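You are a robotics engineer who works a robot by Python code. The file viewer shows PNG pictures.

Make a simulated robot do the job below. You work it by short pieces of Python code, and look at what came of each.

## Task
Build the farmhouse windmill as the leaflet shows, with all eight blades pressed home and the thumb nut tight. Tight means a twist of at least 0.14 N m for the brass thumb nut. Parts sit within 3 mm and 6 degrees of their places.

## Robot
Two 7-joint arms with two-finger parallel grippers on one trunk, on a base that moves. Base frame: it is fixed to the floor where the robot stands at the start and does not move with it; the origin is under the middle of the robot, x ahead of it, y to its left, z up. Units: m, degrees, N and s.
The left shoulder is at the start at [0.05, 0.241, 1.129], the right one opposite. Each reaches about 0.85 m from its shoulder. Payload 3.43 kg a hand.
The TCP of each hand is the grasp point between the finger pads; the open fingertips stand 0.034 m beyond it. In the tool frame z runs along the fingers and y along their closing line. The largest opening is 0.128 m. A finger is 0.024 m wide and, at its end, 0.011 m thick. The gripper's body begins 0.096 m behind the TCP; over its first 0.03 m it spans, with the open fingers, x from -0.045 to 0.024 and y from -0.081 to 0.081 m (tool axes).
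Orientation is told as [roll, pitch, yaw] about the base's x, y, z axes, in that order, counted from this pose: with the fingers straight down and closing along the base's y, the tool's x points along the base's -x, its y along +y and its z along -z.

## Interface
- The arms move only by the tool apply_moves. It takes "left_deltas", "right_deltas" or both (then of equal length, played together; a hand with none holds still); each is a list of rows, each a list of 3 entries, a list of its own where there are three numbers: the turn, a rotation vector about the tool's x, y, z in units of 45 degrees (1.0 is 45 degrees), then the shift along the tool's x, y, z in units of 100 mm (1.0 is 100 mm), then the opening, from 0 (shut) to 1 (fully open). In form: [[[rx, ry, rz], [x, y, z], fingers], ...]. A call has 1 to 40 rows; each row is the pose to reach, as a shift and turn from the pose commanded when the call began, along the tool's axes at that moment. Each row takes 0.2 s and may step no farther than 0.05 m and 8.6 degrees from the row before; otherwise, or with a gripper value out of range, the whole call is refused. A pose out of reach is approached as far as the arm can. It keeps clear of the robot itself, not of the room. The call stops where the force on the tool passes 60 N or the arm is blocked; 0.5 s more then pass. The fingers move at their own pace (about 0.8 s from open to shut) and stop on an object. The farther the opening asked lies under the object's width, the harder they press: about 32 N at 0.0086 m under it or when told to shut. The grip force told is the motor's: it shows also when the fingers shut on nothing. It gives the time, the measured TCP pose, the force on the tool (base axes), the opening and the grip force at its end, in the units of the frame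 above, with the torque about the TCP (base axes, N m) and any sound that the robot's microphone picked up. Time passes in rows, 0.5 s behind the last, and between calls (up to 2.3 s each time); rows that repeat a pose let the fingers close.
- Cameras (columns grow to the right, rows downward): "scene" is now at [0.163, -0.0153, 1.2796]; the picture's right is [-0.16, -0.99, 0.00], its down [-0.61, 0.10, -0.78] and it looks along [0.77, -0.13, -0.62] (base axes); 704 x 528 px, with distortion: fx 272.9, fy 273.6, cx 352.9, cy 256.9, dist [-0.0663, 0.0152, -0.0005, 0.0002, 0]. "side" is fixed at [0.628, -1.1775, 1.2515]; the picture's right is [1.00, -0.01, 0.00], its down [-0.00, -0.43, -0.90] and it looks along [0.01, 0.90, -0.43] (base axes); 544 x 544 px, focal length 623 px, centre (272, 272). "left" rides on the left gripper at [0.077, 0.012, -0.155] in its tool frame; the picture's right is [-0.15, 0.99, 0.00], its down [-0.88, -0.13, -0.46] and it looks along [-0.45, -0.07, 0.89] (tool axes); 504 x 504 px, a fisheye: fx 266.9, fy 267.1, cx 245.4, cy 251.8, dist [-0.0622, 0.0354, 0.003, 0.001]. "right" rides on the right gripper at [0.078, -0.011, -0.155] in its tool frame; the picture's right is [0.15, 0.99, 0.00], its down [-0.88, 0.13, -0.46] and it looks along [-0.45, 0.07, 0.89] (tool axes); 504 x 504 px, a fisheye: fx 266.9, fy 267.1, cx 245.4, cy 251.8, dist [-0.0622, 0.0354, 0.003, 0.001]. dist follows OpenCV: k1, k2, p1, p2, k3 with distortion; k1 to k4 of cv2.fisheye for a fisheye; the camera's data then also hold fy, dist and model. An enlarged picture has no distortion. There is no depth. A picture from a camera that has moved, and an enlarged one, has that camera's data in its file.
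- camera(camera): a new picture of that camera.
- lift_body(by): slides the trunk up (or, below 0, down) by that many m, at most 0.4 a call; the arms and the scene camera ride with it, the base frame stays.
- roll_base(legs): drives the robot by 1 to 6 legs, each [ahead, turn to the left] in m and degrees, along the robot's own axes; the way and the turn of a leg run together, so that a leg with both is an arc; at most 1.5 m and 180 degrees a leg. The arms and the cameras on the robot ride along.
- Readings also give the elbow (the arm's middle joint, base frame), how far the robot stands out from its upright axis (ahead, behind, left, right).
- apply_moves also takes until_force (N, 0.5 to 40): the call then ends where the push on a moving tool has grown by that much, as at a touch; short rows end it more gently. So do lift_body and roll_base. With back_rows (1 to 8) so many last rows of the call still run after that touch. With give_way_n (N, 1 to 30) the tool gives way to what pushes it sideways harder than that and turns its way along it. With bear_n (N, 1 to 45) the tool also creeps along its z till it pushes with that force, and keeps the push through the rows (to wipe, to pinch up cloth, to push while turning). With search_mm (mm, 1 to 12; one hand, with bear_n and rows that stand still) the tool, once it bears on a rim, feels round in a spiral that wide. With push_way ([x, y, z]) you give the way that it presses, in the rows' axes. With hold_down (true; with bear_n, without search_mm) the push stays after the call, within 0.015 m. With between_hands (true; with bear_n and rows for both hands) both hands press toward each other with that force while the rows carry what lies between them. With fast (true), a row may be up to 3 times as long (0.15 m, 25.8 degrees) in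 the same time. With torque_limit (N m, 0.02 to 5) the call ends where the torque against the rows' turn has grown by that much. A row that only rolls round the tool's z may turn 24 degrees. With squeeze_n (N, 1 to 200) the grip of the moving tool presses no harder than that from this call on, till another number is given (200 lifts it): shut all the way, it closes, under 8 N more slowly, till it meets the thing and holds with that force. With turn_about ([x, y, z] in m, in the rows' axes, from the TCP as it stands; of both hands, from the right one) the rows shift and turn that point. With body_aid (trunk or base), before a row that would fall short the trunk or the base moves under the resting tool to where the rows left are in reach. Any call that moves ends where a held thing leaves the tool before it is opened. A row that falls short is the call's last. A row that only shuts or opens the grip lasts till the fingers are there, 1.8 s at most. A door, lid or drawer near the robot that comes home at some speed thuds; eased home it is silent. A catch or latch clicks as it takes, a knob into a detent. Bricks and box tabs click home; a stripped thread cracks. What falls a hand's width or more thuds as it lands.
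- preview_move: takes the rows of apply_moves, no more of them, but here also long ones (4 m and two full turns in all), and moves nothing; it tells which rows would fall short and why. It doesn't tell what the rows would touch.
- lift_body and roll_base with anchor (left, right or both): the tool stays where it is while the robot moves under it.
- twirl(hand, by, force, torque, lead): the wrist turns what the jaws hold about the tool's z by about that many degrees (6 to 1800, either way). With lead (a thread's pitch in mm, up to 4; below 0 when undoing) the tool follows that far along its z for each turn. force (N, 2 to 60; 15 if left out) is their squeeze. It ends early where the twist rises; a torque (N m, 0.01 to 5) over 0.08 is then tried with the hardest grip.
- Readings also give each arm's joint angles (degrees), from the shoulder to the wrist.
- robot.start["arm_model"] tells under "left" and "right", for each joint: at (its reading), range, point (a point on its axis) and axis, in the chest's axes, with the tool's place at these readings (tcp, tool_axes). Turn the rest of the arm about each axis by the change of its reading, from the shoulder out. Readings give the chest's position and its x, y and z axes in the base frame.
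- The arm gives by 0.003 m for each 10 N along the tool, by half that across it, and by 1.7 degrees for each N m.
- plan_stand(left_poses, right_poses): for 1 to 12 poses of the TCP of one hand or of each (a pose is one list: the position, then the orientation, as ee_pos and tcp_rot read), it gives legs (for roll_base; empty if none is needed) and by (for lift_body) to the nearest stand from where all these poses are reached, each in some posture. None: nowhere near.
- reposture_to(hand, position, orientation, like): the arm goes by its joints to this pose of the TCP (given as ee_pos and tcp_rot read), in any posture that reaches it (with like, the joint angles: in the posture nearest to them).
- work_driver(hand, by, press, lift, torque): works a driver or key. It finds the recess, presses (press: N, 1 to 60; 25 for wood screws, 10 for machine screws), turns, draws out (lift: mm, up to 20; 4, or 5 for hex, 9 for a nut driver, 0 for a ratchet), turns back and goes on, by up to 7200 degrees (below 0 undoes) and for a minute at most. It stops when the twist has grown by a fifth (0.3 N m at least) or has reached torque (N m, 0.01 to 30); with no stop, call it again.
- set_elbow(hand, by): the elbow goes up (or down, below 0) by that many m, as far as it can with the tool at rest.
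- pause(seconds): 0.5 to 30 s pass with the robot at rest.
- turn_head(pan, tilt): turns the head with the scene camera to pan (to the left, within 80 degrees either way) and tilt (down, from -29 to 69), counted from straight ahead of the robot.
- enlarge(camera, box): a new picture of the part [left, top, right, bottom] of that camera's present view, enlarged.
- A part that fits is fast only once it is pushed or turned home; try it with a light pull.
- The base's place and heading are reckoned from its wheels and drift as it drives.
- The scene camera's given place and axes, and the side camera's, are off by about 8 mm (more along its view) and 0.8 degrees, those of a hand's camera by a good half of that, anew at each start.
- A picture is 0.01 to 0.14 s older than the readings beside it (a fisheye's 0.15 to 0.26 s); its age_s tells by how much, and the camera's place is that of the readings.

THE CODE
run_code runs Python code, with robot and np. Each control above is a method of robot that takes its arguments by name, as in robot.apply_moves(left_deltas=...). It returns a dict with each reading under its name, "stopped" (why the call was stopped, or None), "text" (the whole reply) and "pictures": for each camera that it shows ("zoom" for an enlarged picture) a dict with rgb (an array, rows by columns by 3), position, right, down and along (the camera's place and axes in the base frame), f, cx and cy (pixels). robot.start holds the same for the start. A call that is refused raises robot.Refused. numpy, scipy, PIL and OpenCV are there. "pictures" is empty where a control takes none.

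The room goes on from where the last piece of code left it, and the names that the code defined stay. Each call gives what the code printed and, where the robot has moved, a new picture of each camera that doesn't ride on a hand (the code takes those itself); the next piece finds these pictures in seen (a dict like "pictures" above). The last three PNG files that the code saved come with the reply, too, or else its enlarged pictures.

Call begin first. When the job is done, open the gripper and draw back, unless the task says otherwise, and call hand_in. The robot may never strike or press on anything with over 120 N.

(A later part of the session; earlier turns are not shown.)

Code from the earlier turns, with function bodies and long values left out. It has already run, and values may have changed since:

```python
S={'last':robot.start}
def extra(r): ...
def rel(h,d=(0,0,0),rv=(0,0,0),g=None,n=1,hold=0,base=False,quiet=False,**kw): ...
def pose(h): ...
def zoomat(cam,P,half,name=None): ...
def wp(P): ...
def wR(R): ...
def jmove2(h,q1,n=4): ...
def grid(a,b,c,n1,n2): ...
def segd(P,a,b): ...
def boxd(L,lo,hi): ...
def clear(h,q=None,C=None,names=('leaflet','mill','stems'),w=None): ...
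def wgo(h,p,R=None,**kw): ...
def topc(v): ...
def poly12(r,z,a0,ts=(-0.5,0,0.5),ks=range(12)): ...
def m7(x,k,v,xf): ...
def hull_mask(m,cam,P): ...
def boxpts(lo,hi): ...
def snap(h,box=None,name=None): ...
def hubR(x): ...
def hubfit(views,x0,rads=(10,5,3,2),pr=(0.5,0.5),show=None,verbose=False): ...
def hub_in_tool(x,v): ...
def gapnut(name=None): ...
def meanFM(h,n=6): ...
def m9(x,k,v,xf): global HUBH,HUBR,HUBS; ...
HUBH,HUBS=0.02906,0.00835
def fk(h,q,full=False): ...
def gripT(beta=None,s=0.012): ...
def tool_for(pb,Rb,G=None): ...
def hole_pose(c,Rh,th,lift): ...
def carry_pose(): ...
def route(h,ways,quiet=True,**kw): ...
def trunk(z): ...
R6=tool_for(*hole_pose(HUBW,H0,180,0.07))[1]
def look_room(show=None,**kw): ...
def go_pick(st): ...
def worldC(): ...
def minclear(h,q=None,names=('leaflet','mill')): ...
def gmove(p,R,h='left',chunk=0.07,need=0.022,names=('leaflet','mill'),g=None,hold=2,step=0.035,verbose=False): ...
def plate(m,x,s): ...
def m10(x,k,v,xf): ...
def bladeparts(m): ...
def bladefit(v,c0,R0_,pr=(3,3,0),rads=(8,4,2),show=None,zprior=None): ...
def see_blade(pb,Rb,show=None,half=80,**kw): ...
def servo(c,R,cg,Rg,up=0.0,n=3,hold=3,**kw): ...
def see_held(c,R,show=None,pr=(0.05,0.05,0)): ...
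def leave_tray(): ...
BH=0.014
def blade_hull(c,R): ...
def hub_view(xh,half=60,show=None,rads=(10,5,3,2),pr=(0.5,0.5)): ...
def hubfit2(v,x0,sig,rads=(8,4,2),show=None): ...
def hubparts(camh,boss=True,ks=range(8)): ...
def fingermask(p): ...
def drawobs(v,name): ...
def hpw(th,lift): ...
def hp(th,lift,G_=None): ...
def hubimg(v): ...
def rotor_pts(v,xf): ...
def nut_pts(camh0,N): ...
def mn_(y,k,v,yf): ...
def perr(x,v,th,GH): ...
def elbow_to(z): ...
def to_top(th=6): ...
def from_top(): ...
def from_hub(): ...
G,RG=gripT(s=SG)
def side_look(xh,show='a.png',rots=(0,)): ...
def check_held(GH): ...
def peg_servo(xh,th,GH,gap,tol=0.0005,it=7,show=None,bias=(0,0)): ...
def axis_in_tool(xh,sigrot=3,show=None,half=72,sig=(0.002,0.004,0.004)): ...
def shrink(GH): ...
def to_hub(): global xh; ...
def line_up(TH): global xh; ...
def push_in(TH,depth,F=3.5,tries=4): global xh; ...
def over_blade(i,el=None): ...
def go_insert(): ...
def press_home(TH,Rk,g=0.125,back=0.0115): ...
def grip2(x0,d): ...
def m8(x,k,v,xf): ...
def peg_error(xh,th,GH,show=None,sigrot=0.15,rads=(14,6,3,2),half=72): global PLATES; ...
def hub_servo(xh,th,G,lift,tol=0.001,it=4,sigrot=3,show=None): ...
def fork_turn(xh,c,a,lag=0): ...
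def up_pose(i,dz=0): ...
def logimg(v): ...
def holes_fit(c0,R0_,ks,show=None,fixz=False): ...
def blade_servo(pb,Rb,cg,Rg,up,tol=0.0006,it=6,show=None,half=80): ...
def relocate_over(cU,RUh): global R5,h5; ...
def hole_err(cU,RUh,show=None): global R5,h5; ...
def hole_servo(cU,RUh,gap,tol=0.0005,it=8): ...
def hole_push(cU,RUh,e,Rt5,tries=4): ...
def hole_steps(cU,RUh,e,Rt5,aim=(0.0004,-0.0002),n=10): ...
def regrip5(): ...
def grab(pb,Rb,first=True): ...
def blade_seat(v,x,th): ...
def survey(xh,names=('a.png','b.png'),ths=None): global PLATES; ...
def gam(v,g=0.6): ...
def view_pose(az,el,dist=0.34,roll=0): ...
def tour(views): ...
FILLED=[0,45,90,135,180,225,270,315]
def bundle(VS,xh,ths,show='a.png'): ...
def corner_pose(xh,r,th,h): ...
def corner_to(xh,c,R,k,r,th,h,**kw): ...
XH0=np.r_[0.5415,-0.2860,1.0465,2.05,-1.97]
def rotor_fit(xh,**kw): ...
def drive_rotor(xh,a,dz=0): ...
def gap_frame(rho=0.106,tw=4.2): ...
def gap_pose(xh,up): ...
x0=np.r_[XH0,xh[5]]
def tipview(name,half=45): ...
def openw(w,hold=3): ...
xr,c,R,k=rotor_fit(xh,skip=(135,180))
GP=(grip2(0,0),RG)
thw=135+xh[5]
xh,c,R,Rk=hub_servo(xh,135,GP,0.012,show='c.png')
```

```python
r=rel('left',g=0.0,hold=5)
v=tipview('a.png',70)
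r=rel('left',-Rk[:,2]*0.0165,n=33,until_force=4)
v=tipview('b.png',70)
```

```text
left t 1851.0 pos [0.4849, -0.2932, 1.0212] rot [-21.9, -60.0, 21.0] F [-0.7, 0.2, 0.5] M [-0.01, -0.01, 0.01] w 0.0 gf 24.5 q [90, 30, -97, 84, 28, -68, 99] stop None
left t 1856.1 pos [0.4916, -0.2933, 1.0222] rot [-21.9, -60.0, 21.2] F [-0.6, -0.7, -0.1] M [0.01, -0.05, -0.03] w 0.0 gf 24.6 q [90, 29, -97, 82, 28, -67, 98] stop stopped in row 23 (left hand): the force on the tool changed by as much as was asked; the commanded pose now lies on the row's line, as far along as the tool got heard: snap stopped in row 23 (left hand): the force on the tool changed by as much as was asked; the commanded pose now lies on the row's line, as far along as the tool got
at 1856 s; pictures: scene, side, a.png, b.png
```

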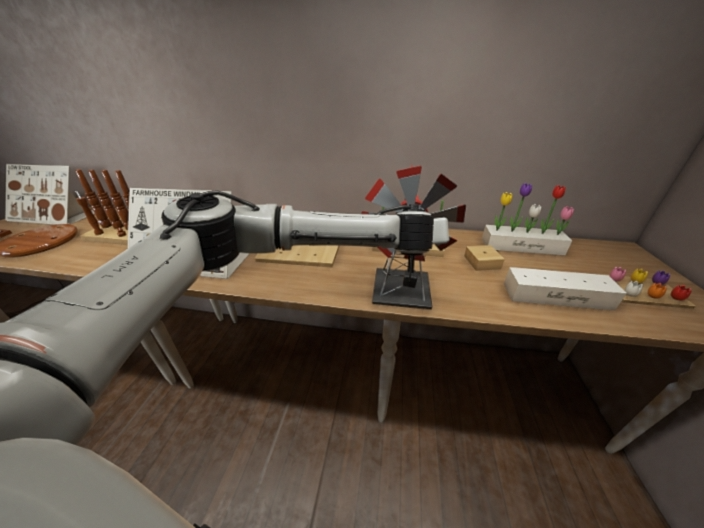

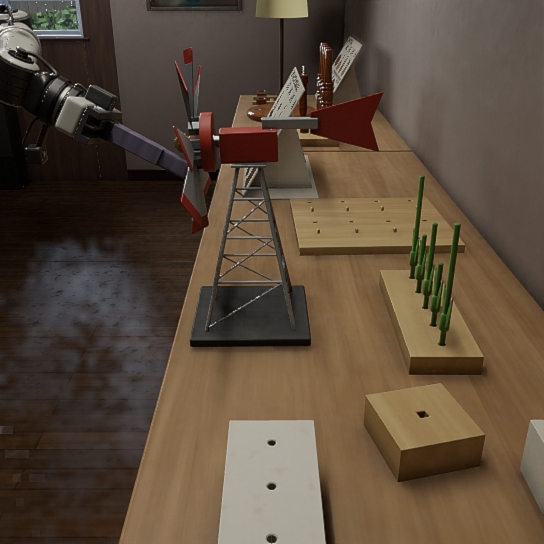

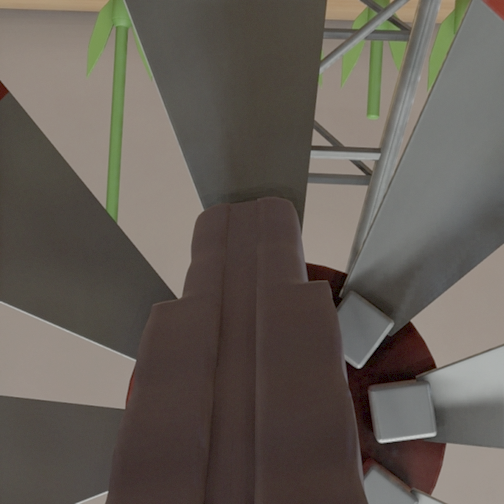

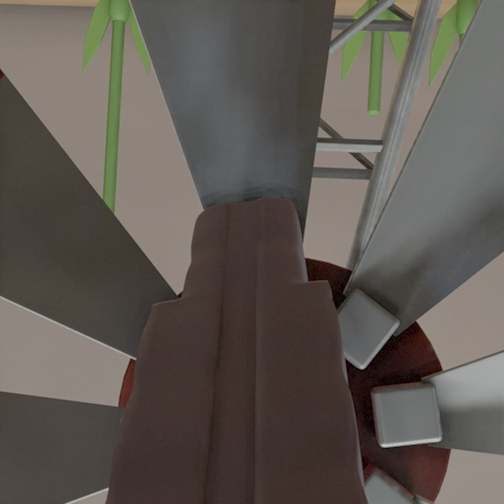

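```python
r=rel('left',Rk[:,2]*0.025,n=6,hold=1)
r=rel('left',g=1.0,hold=4)
r=route('left',[hp(180,0.07)],hold=2)
xr,c,R,k=rotor_fit(xh)
xh=survey(np.r_[xh[:5],xr[5]])
```

```text
left t 1857.8 pos [0.4679, -0.295, 1.0211] rot [-22.0, -60.0, 21.1] F [0.2, 0.3, 0.3] M [0.03, 0.03, -0.01] w 0.0 gf 24.7 q [90, 30, -96, 88, 27, -72, 100] stop None
left t 1860.0 pos [0.4678, -0.295, 1.0211] rot [-21.9, -59.9, 21.2] F [-0.1, 0.2, -0.3] M [-0.01, 0.03, 0.01] w 0.1281 gf 0.0 q [90, 30, -96, 88, 27, -72, 100] stop None
left t 1861.2 pos [0.4308, -0.2925, 1.0263] rot [0.1, -61.6, 2.0] F [-0.4, 0.0, 0.4] M [-0.02, 0.01, -0.01] w 0.1281 gf 0.0 q [93, 28, -99, 94, 30, -83, 95] stop None
rotor [ 0.5407 -0.2859  1.0468  1.9573 -2.1174 56.0102] res 0.48 n 206 | corner r 22.6 th 126.8 h 76.7
[ 0.543  -0.2859  1.047   2.1619 -1.734  55.9719] 0.1560585880277298 78
0 (array([ 0.2, -2.2, -0. ]), 0.12, 44)
45 (array([-2.1,  2.6, -0.5]), 0.14, 33)
90 (array([-2. , -2.2,  0.8]), 0.67, 65)
135 (array([ 1.6, -1.8, -0.3]), 0.44, 69)
180 (array([ 2.3, -1.7,  0.9]), 0.59, 57)
225 (array([-1.2, -2.5, -0.4]), 0.4, 62)
270 (array([-1.3,  1.7,  0.1]), 0.14, 25)
315 (array([ 0.6, -0.1, -0.4]), 0.03, 16)
at 1861 s; pictures: scene, side, a.png, b.png
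```

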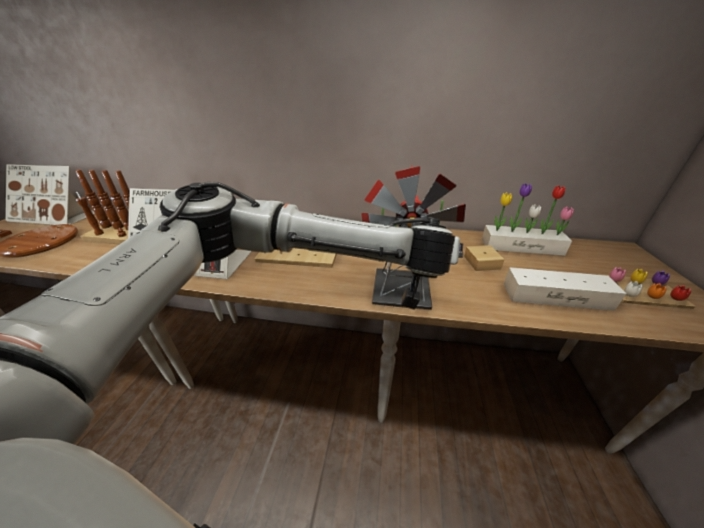

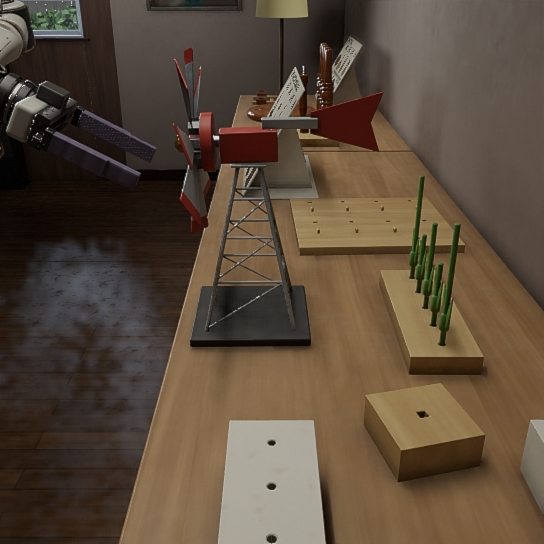

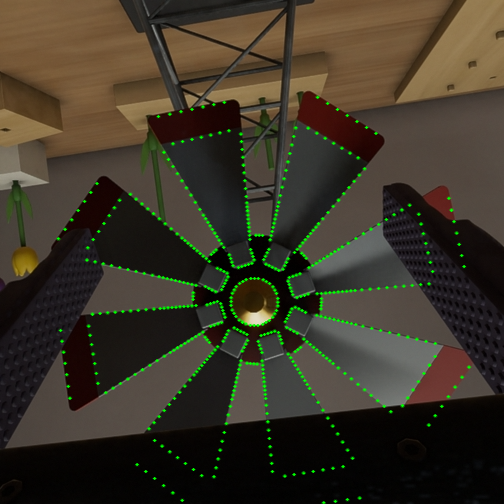

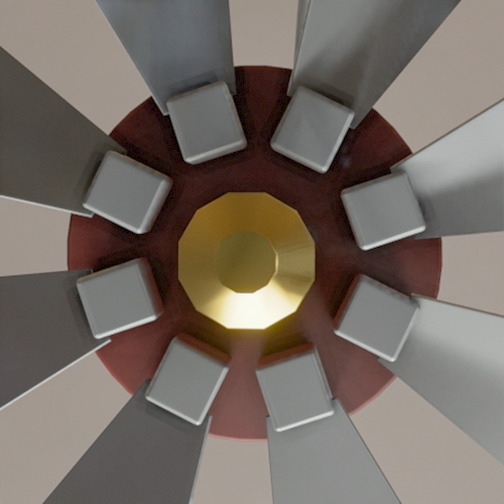

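```python
r=route('left',[hp(180,0.12)])
VS=tour([(0,25,0.37),(-42,15,0.37),(0,48,0.39),(20,20,0.38)]); XB,YB=bundle(VS,xh,FILLED)
```

```text
left t 1862.1 pos [0.3807, -0.2923, 1.0263] rot [-0.2, -61.6, 2.2] F [0.1, -0.4, -0.1] M [0.01, 0.02, -0.02] w 0.1281 gf 0.0 q [92, 29, -98, 104, 29, -91, 99] stop None
at [ 0.3812 -0.3041  1.2066] q [108, 26, -88, 97, 42, -96, 84] clear (0.098, 'mill', 'fing')
at [ 0.3913 -0.175   1.173 ] q [101, 76, -89, 115, 59, -31, 39] clear (0.084, 'mill', 'fing')
at [ 0.4458 -0.3025  1.2736] q [119, 11, -88, 46, 71, -90, 52] clear (0.072, 'mill', 'fing')
at [ 0.3764 -0.3655  1.1953] q [114, 0, -105, 69, 50, -103, 100] clear (0.102, 'mill', 'fing')
th: roll, tilt(+ = tip toward tower), twist | tip along the shaft mm
0 [0.3 0.7 0.1] proud 0.8 | -0.2 res 0.23
45 [ 0.4  0.7 -0.1] proud 0.9 | -0.2 res 0.35
90 [0.8 1.6 0.5] proud 1.9 | -0.6 res 0.47
135 [-0.2  1.1 -0.5] proud 1.5 | -0.2 res 0.45
180 [ 0.5 -1.2  1. ] proud -1.3 | 0.5 res 0.77
225 [ 1.7 -0.7  0.1] proud -1.2 | -0.1 res 0.61
270 [-0.3 -1.6 -0.1] proud -2.6 | -0.1 res 0.47
315 [-0.   0.3 -0.2] proud 0.5 | 0.1 res 0.32
[[ 0.5433 -0.2878  1.0463  2.3911 -1.7891 55.8699]
 [ 0.5425 -0.2873  1.0444  1.8109 -2.2081 55.6688]
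 [ 0.5445 -0.2876  1.0464  2.1581 -1.9683 55.6407]
 [ 0.5437 -0.2871  1.0456  2.3095 -1.6073 55.8   ]]
at 1872 s; pictures: scene, side, a.png
```

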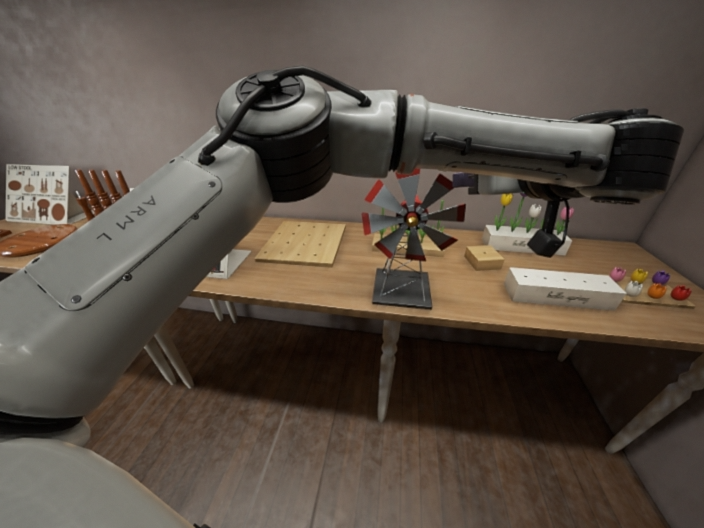

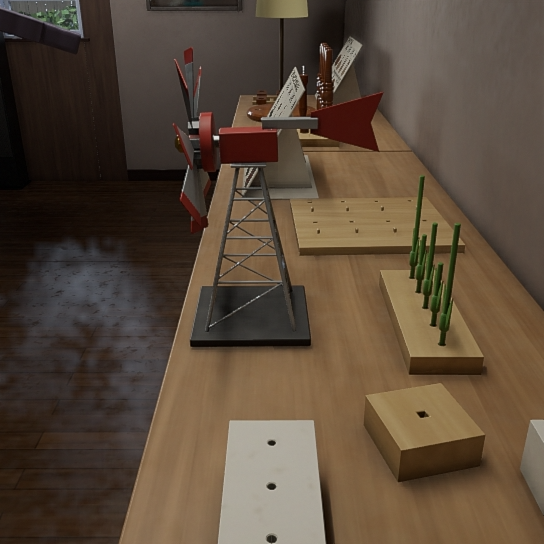

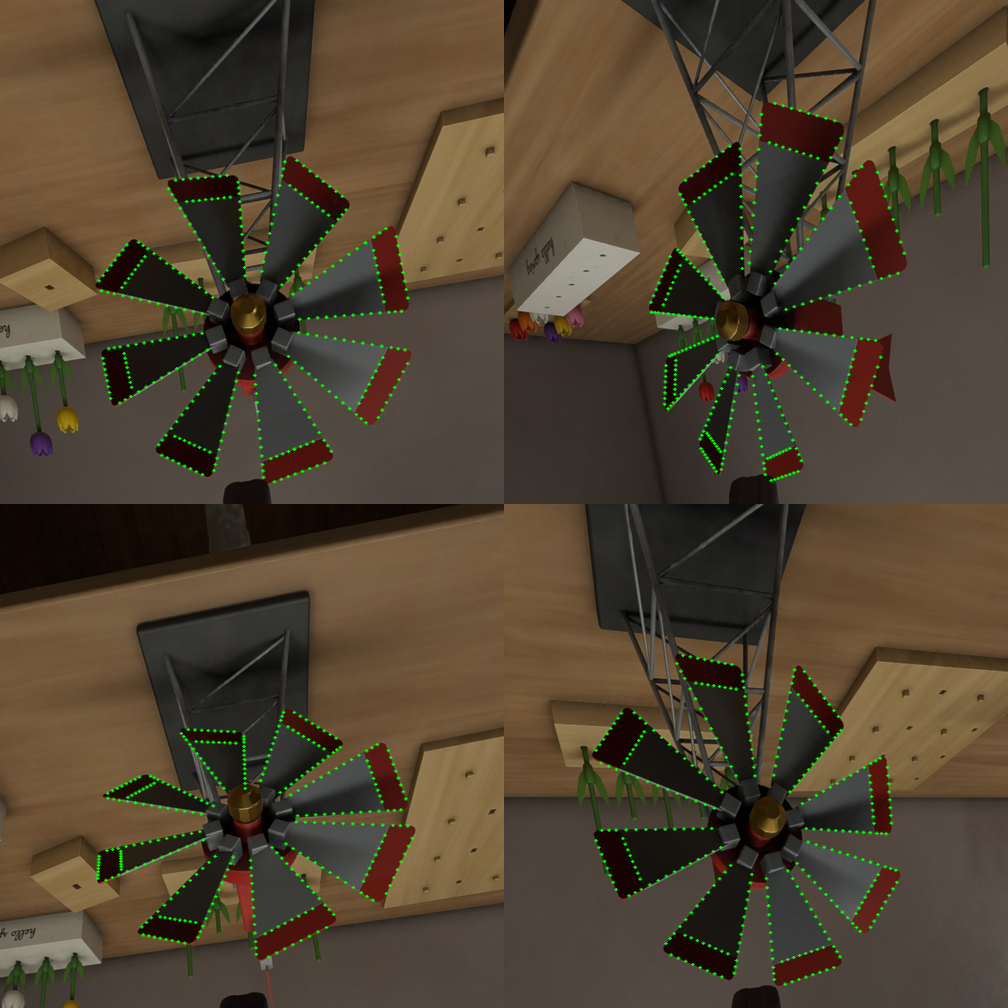

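```python
GM,GR,gw=gap_frame(0.106,0.0); print(gw)
x0=np.r_[XH0,55.8]
p,R=view_pose(0,25,0.37); gmove(p,R,names=('mill',),chunk=0.1,g=0,hold=0,need=0.0)
r=route('left',[hp(180,0.14),hp(180,0.09)],g=0)
r=route('left',[gap_pose(x0,0.05),gap_pose(x0,0.02)],step=0.015,hold=2)
v=tipview('b.png',70)
```

```text
0.03809921732921003
at [ 0.382  -0.3045  1.2068] q [119, 25, -101, 97, 52, -89, 91] clear (0.096, 'mill', 'fing')
left t 1875.3 pos [0.4098, -0.2893, 1.0251] rot [-0.6, -61.9, 2.8] F [0.3, 0.0, 0.6] M [-0.01, 0.01, 0.02] w 0.0001 gf 25.2 q [103, 27, -113, 99, 36, -80, 106] stop None
left t 1878.3 pos [0.4855, -0.3637, 0.9737] rot [-41.5, -38.6, 57.9] F [0.2, -1.2, 0.3] M [-0.02, -0.03, -0.03] w 0.0001 gf 24.6 q [90, 10, -102, 60, 41, -69, 127] stop None
at 1878 s; pictures: scene, side, b.png
```

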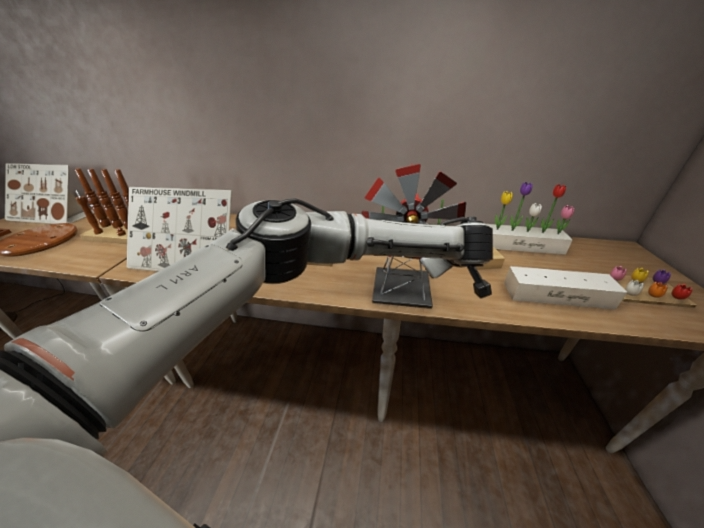

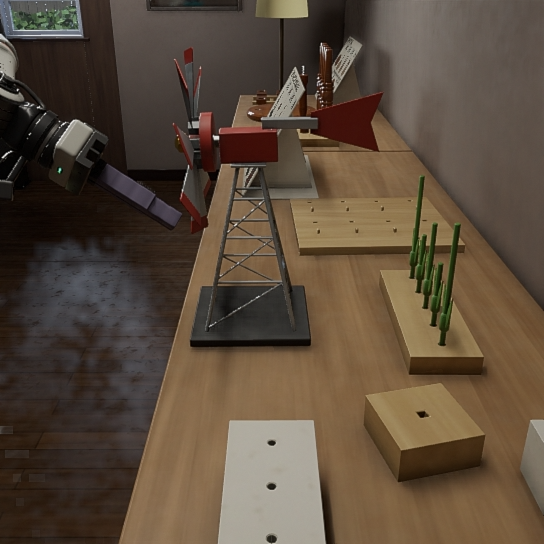

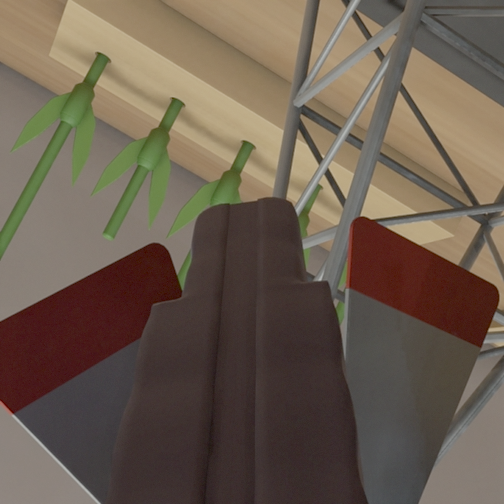

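```python
r=rel('left',gap_pose(x0,-0.007)[0]-pose('left')[0],base=True,n=14,hold=2,until_force=2)
assert not r['stopped']
xr,c,R,k=rotor_fit(x0)
def turn_rotor(a):
    p,Rt=pose('left'); Rh_=hubR(np.r_[XH0,0]); c=Rt.T@(XH0[:3]-p); z=Rt.T@Rh_[:,2]
    return rel('left',z*0,z*a,n=max(2,int(abs(a)/0.5)),hold=2,turn_about=[float(t) for t in c],until_force=2.5)
r=turn_rotor(-11)
x1=x0.copy(); x1[5]-=6.5
xr,c,R,k=rotor_fit(x1)
```

```text
left t 1882.0 pos [0.5092, -0.3552, 0.9675] rot [-41.6, -38.8, 58.0] F [0.1, -0.4, -0.1] M [-0.03, -0.02, -0.02] w 0.0001 gf 24.8 q [89, 9, -101, 53, 41, -65, 123] stop None
rotor [ 0.543  -0.286   1.0467  1.6818 -1.7414 55.9547] res 0.45 n 87 | corner r 107.9 th 156.5 h 5.8
left t 1887.0 pos [0.509, -0.3386, 0.9581] rot [-32.3, -47.5, 51.7] F [-0.7, 0.1, 0.2] M [0.04, 0.05, -0.02] w 0.0001 gf 24.8 q [88, 6, -104, 49, 41, -69, 116] stop None
rotor [ 0.541  -0.2872  1.0466  2.0502 -2.3938 50.6955] res 0.52 n 89 | corner r 108.0 th 150.8 h 5.9
at 1887 s; pictures: scene, side, a.png
```

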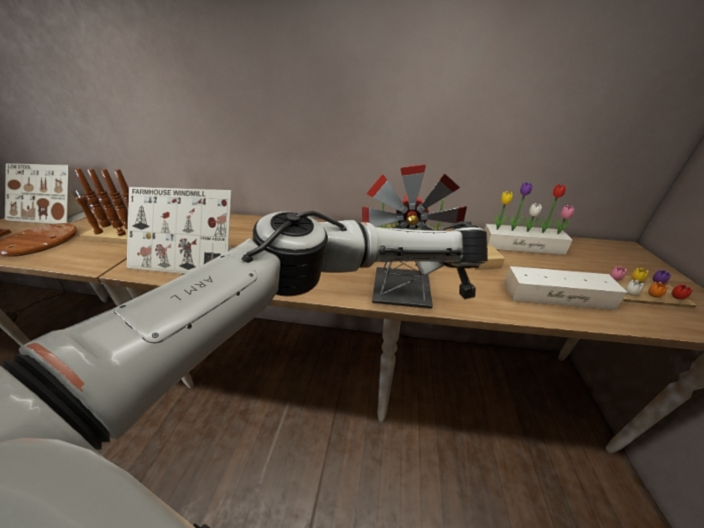

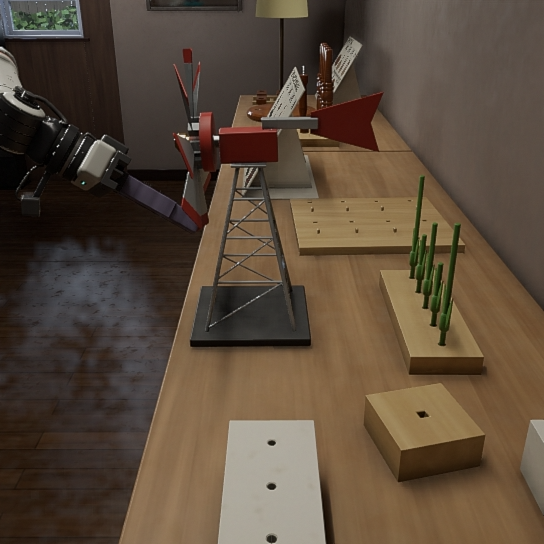

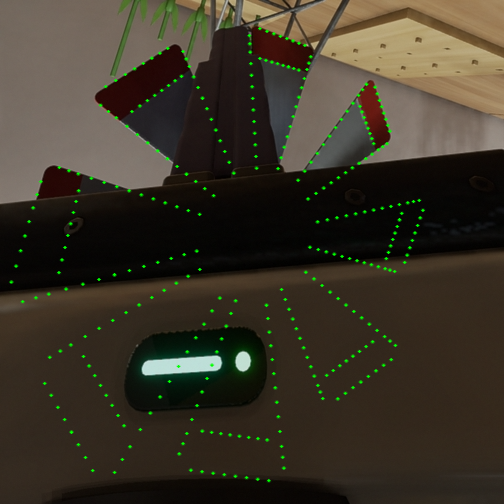

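```python
r=turn_rotor(-6.5)
x1[5]=44.2
xr,c,R,k=rotor_fit(x1)
r=turn_rotor(4.5)
robot.pause(seconds=3)
xr,c,R,k=rotor_fit(xr)
```

```text
left t 1890.2 pos [0.5091, -0.3264, 0.9511] rot [-25.6, -52.3, 46.8] F [0.5, 0.3, -0.7] M [-0.01, -0.01, 0.01] w 0.0001 gf 24.6 q [86, 4, -105, 46, 40, -71, 112] stop None
rotor [ 0.5413 -0.2868  1.0466  1.8466 -2.2028 43.5319] res 0.52 n 93 | corner r 107.7 th 150.6 h 4.7
left t 1892.6 pos [0.5097, -0.3348, 0.9542] rot [-30.1, -49.3, 50.2] F [-0.6, -0.6, -0.6] M [-0.01, -0.01, 0.0] w 0.0001 gf 24.3 q [87, 5, -104, 47, 39, -69, 115] stop None
rotor [ 0.5404 -0.2872  1.0459  1.6155 -2.8571 45.9851] res 0.49 n 93 | corner r 107.5 th 153.3 h 4.8
at 1896 s; pictures: scene, side, a.png
```

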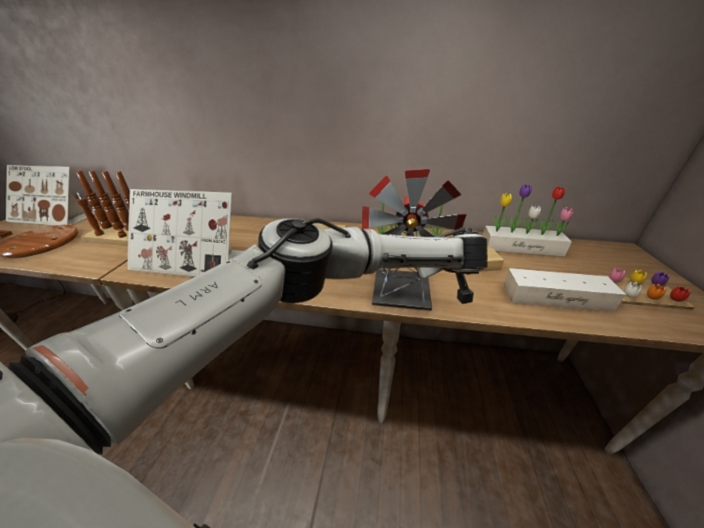

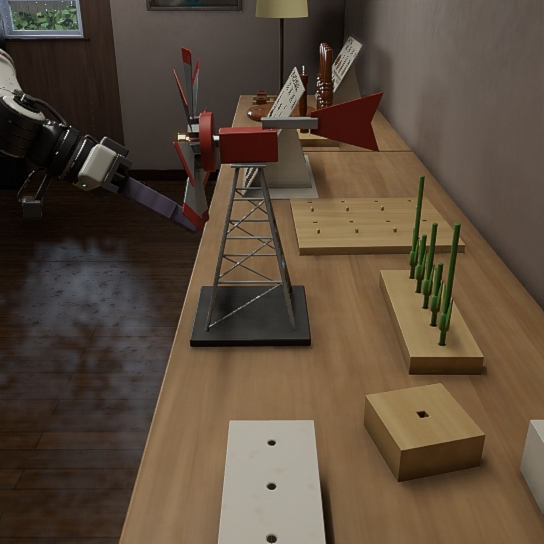

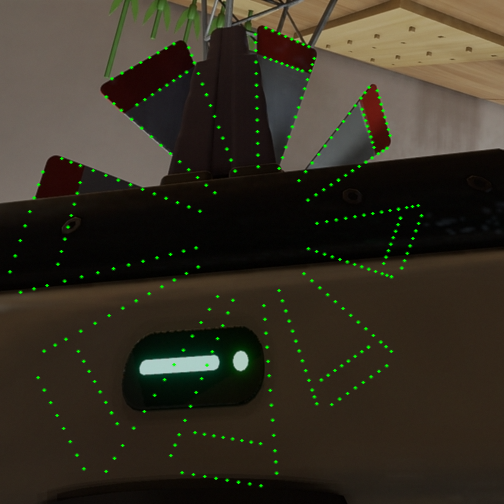

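```python
x0=np.r_[XH0,45.0]
r=rel('left',(gap_pose(x0,0.03)[0]-gap_pose(x0,-0.007)[0]),base=True,n=10,hold=1,until_force=2.5)
assert not r['stopped']
r=route('left',[gap_pose(x0,0.05),hp(180,0.09)],step=0.02)
r=rel('left',g=1.0,hold=4)
r=route('left',[hp(180,0.07)],hold=2)
xr,c,R,k=rotor_fit(x0)
xh=survey(np.r_[xh[:5],xr[5]])
z=zoomat('side',XH0[:3]+np.array([0.07,0.0,0.0]),135,'c.png')
```

```text
left t 1898.2 pos [0.4751, -0.3499, 0.9603] rot [-30.2, -49.3, 50.5] F [-0.2, 0.2, 0.2] M [-0.03, 0.02, -0.02] w 0.0001 gf 25.1 q [88, 6, -103, 56, 38, -76, 119] stop None
left t 1900.7 pos [0.4123, -0.2917, 1.0268] rot [0.3, -61.8, 2.0] F [-0.8, -0.5, 1.6] M [0.0, -0.02, 0.0] w 0.0001 gf 24.8 q [102, 26, -111, 97, 36, -81, 104] stop None
left t 1902.8 pos [0.4121, -0.2917, 1.0271] rot [0.2, -61.8, 2.0] F [-0.6, 0.5, -0.5] M [-0.02, -0.01, 0.0] w 0.1281 gf 0.1 q [102, 26, -111, 98, 36, -81, 104] stop None
left t 1903.5 pos [0.4327, -0.2909, 1.0297] rot [-0.8, -61.7, 2.9] F [-0.9, -0.6, 0.9] M [-0.01, -0.03, 0.01] w 0.1281 gf 0.0 q [101, 27, -111, 94, 36, -78, 102] stop None
rotor [ 0.5413 -0.2878  1.0458  1.6883 -2.4739 45.7194] res 0.44 n 194 | corner r 20.1 th 133.3 h 74.3
[ 0.544  -0.2877  1.046   1.7774 -1.8803 45.7051] 0.16194491157446544 80
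0 (array([-0. , -1. , -0.1]), 0.09, 34)
45 (array([-2.6,  4.2, -0.7]), 0.12, 35)
90 (array([ 2.1, -1.8,  0.9]), 0.56, 67)
135 (array([-10.4, -12.2,  -2.8]), 0.46, 60)
180 (array([ 3.1, -1.7,  0.9]), 0.41, 69)
225 (array([-1.7, -2. , -1.3]), 0.67, 42)
270 (array([-2.6,  0.4, -0.9]), 0.26, 33)
315 (array([ 0.7,  1.2, -0.3]), 0.06, 17)
at 1904 s; pictures: scene, side, a.png, b.png, c.png
```

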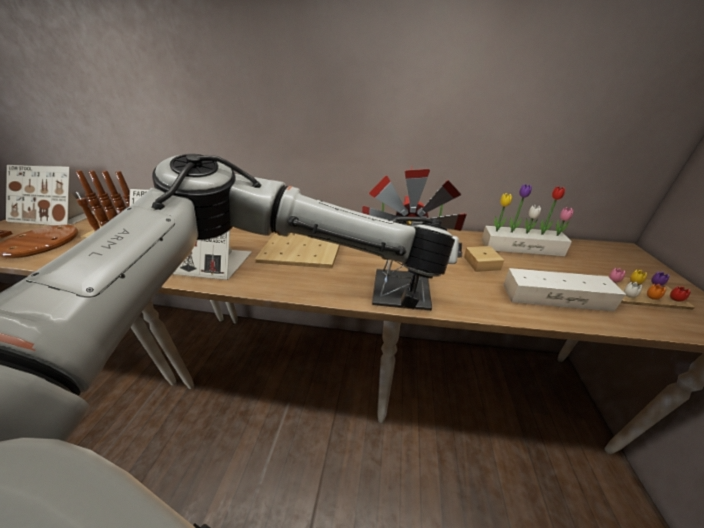

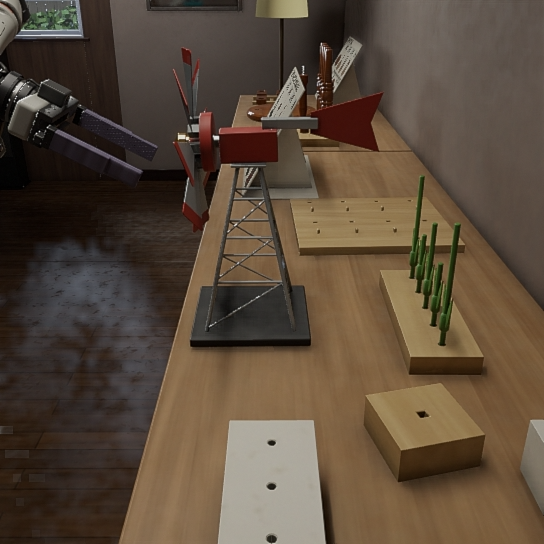

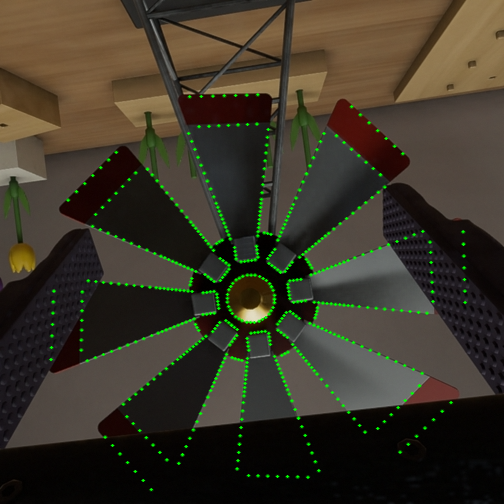

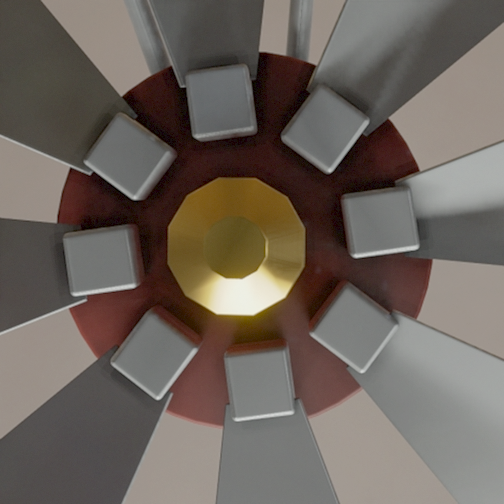

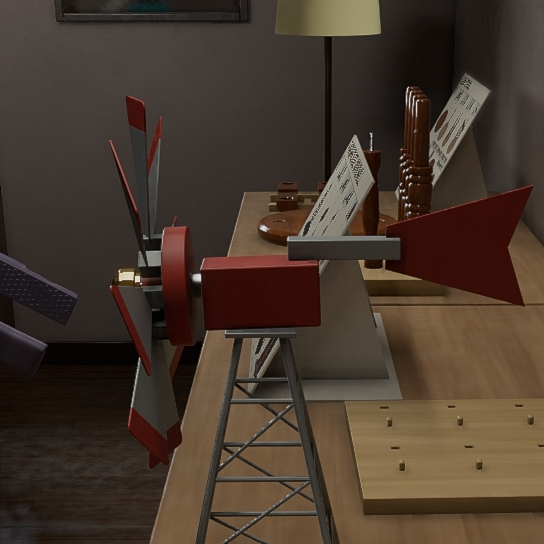

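```python
r=route('left',[hp(180,0.12)])
VS=tour([(0,25,0.37),(-42,15,0.37),(0,48,0.39),(20,20,0.38)]); XB,YB=bundle(VS,xh,FILLED)
```

```text
left t 1904.4 pos [0.3806, -0.2896, 1.026] rot [-0.1, -61.7, 1.8] F [-0.2, 0.2, -0.4] M [0.02, -0.01, 0.0] w 0.1281 gf 0.0 q [103, 28, -111, 105, 36, -86, 107] stop None
at [ 0.379  -0.3022  1.206 ] q [117, 25, -100, 98, 50, -90, 91] clear (0.098, 'mill', 'fing')
at [ 0.3928 -0.1732  1.1771] q [115, 75, -106, 114, 59, -26, 41] clear (0.082, 'mill', 'fing')
at [ 0.4454 -0.302   1.2718] q [124, 11, -102, 48, 83, -84, 54] clear (0.073, 'mill', 'fing')
at [ 0.3791 -0.3669  1.1952] q [122, -4, -118, 68, 63, -95, 105] clear (0.1, 'mill', 'fing')
th: roll, tilt(+ = tip toward tower), twist | tip along the shaft mm
0 [0.1 0.4 0.1] proud 0.6 | -0.1 res 0.28
45 [ 0.7  0.6 -0.1] proud 0.8 | -0.1 res 0.30
90 [0.6 1.6 0.4] proud 2.0 | -0.5 res 0.41
135 [ 0.2  1.  -0.5] proud 1.4 | -0.2 res 0.47
180 [ 0.  -0.3  0.8] proud -0.0 | 0.4 res 0.66
225 [ 1.6 -1.1  0.2] proud -1.7 | 0.1 res 0.65
270 [ 0.4 -1.5 -0.2] proud -2.5 | -0.2 res 0.48
315 [ 0.2  0.1 -0.2] proud 0.1 | 0.0 res 0.36
[[ 0.5419 -0.2871  1.0467  2.2639 -1.8434 45.7401]
 [ 0.5407 -0.2876  1.0466  1.8836 -2.0458 45.673 ]
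 [ 0.5437 -0.288   1.0464  2.0209 -2.0594 45.6214]
 [ 0.5418 -0.2873  1.0458  2.2363 -1.5911 45.6376]]
at 1914 s; pictures: scene, side, a.png
```

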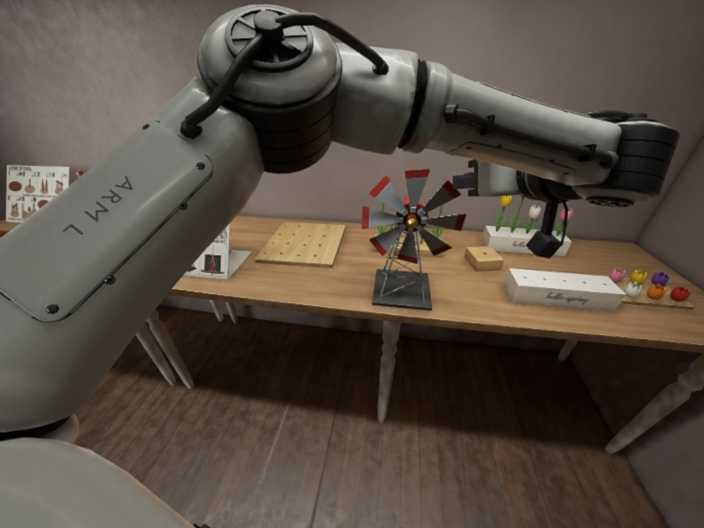

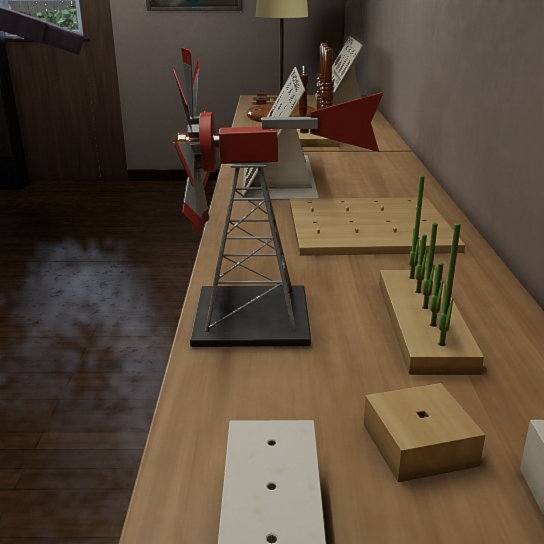

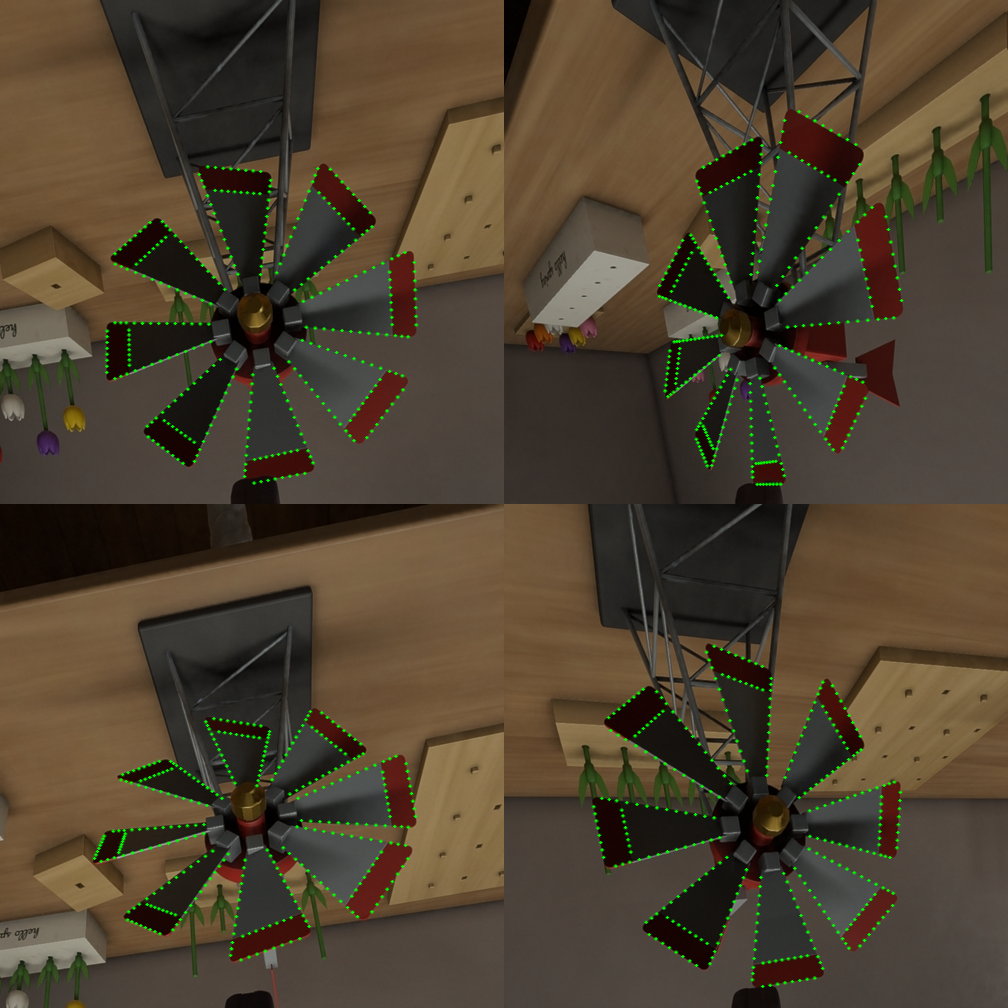

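```python
p,R=view_pose(0,25,0.37); gmove(p,R,names=('mill',),chunk=0.1,g=0,hold=0,need=0.0)
r=route('left',[(wp([0.34,-0.28,1.14]),wR(R6))])
r=route('left',[(wp([0.33,-0.2,1.09]),wR(R6)),carry_pose()])
print(pose('right'))
```

```text
at [ 0.3815 -0.3044  1.2079] q [130, 22, -116, 98, 60, -78, 97] clear (0.095, 'mill', 'fing')
left t 1916.0 pos [0.3483, -0.2712, 1.1367] rot [-0.5, -60.3, 3.0] F [0.2, -0.3, -0.1] M [-0.03, -0.04, 0.02] w 0.0 gf 22.4 q [128, 27, -119, 111, 58, -82, 107] stop None
left t 1920.7 pos [0.2146, -0.0304, 1.0999] rot [0.3, 30.0, 88.0] F [-0.7, -1.0, 0.1] M [-0.01, -0.01, -0.02] w 0.0 gf 22.6 q [132, 87, -109, 105, 123, -93, 131] stop None
(array([-0.28983255, -0.56905443,  0.53805786]), array([[-0.9797092 ,  0.19446959, -0.04849182],
       [ 0.19871277,  0.97403543, -0.1084814 ],
       [ 0.02613641, -0.11591616, -0.99291507]]))
at 1921 s; pictures: scene, side
```

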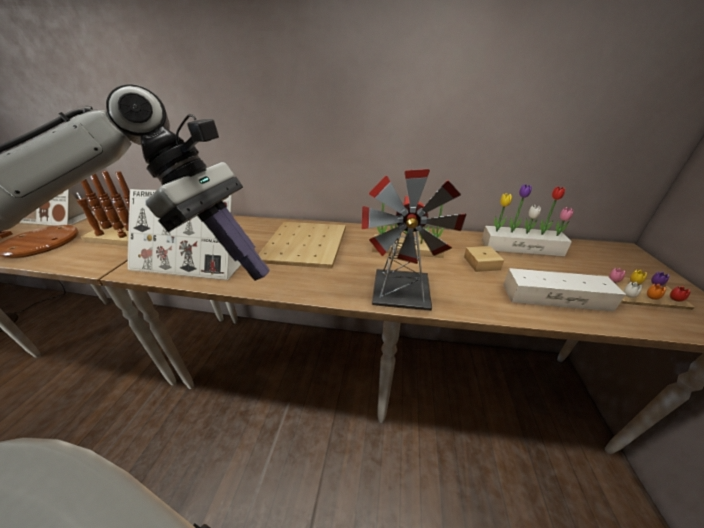

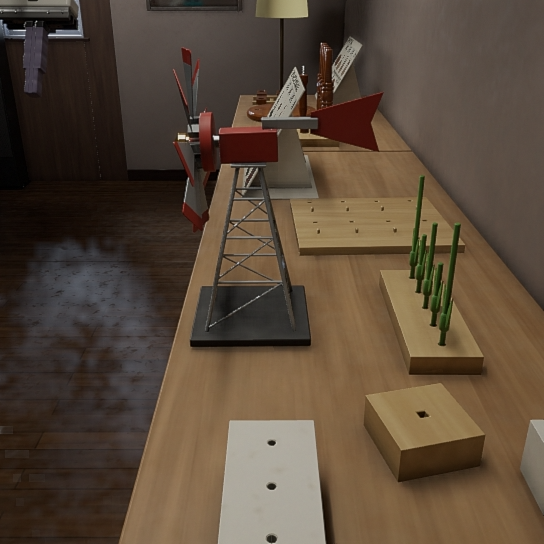

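```python
r=rel('left',[-0.03,0.0,0.12],base=True,g=1.0,n=5,hold=2)
v=snap('scene',[110,180,250,285],'a.png')
z=zoomat('side',XH0[:3]+np.array([0.075,0.0,0.0]),50,'b.png')
z=zoomat('side',XH0[:3]+np.array([0.0,0.0,0.0]),45,'c.png')
print(robot.preview_move(right_deltas=[[[0,0,0],[0,0,0],1.0]])['text'][:400])
print(S['last']['text'][:2500])
```

```text
left t 1922.2 pos [0.1848, -0.0317, 1.2228] rot [0.2, 29.8, 88.1] F [0.6, -0.1, -0.3] M [0.01, -0.01, 0.02] w 0.1276 gf 0.1 q [142, 79, -100, 98, 131, -107, 142] stop None
every row is in reach
time: 1922.2
left_ee_pos: [0.1848, -0.0317, 1.2228]
left_tcp_rot: [0.2, 29.8, 88.1]
left_force: [0.6, -0.1, -0.3]
left_mean force: [-0.47, 0.19, 0.01]
left_moment: [0.01, -0.01, 0.02]
left_gripper_width: 0.1276
left_grasp_force: 0.1
left_joint angles: [141.7, 78.8, -100.4, 97.5, 130.8, -106.7, 141.7]
left_elbow: [0.0071, 0.2277, 1.2354]
right_ee_pos: [-0.2885, -0.569, 0.5376]
right_tcp_rot: [-6.7, 1.5, -11.5]
right_force: [-0.5, -0.3, -0.4]
right_mean force: [-0.08, 0.5, -0.1]
right_moment: [0.0, 0.03, -0.02]
right_gripper_width: 0.0
right_grasp_force: 25.2
right_joint angles: [-47.2, 10.1, -1.0, 104.0, -0.7, -57.9, 1.1]
right_elbow: [-0.5089, -0.4813, 0.955]
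left joints allow a turn about the tool's z of: [310.0, -30.0]
trunk travel left (down, up): [-0.343, 0.058]
robot x, y, heading: [-0.2592, -0.2506, -18.7]
stands out: [0.434, 0.28, 0.599, 0.364]
chest position: [-0.2618, -0.2527, 1.1762]
chest axes: [[0.9475, -0.3197, 0.0], [0.3197, 0.9475, -0.0001], [0.0001, 0.0001, 1.0]]
head pan, tilt: [28.6, 33.4]
at 1922 s; pictures: scene, side, a.png, b.png, c.png
```

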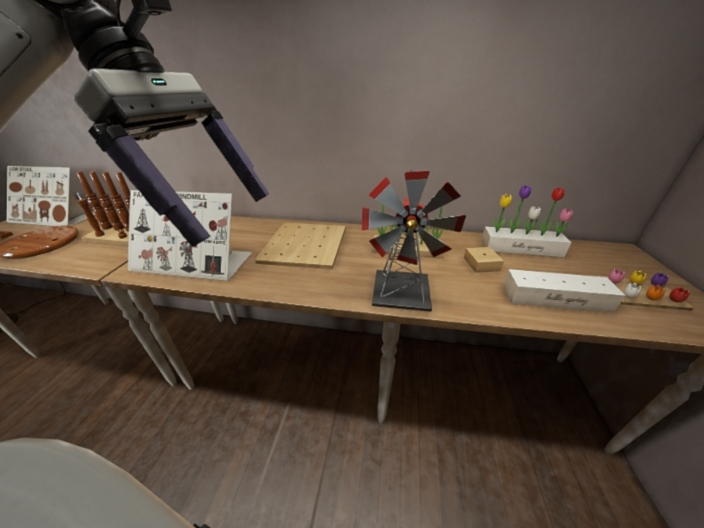

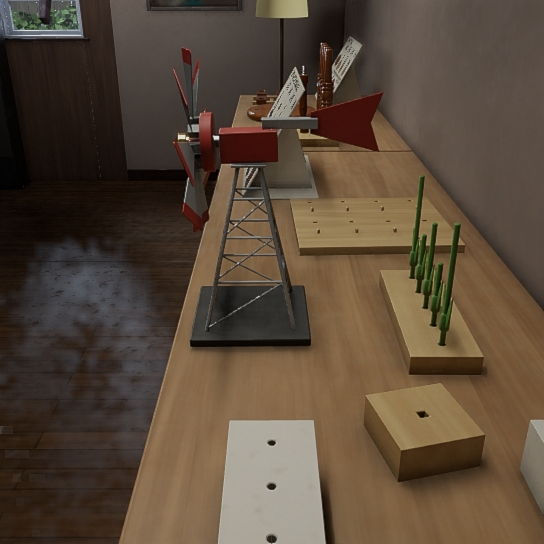

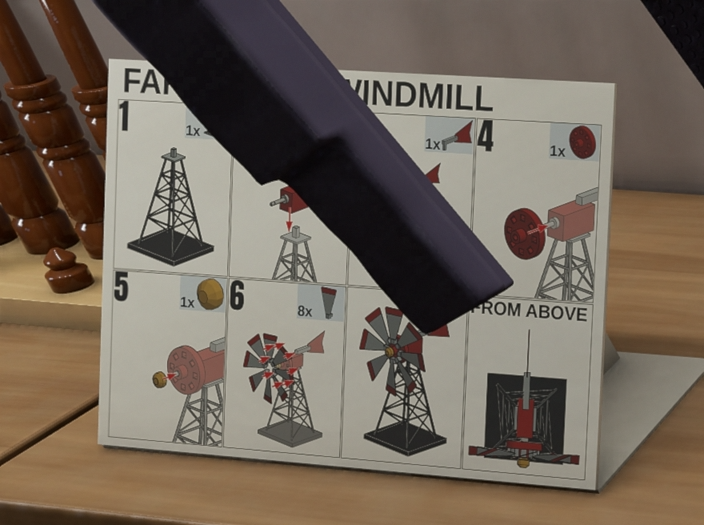

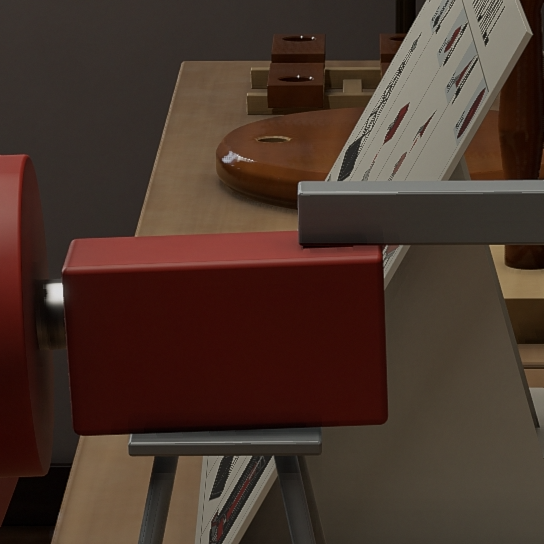

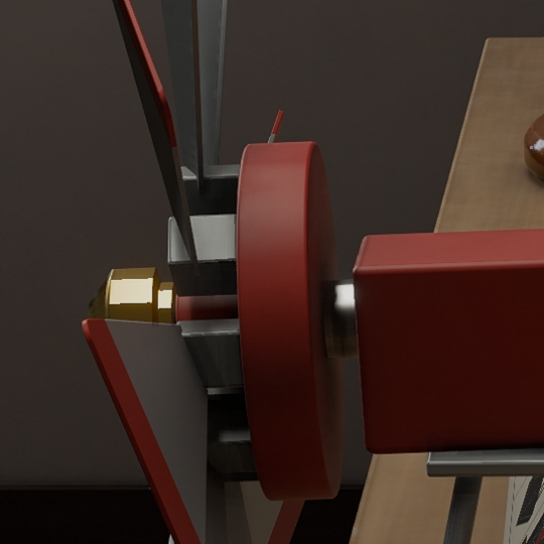

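```python
import linecache,re
fn=rel.__code__.co_filename; print(fn, tipview.__code__.co_filename)
pre=re.sub(r'\d+.*$','',fn)
keys=[k for k in linecache.cache if k.startswith(pre)]
print(len(keys),keys[:3])
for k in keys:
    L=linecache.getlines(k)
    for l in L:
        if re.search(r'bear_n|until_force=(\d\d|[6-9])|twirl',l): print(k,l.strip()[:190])
```

```text
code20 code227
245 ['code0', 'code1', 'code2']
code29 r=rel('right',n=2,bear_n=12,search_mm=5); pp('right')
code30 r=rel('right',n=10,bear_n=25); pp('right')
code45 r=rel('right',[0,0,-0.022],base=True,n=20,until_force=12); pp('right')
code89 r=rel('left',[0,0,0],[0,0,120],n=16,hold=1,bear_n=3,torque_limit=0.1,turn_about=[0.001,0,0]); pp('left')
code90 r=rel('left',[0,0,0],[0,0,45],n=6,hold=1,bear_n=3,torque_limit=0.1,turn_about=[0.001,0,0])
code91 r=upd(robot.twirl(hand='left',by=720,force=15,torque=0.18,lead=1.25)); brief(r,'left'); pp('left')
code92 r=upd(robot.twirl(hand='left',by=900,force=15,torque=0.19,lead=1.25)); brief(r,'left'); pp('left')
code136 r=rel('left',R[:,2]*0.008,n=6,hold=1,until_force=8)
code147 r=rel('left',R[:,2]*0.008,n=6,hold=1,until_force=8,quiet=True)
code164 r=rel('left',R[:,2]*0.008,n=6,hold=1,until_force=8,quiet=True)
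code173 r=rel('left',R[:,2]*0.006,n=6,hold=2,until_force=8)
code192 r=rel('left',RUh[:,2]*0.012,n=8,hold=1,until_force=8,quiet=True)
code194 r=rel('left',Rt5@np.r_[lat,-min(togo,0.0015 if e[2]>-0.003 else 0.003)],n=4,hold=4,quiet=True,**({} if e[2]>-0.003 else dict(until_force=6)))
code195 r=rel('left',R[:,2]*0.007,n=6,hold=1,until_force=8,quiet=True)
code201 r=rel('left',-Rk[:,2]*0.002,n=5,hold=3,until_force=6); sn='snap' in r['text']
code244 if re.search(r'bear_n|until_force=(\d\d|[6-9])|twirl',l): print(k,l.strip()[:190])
at 1922 s; pictures: none, as the robot has not moved
```

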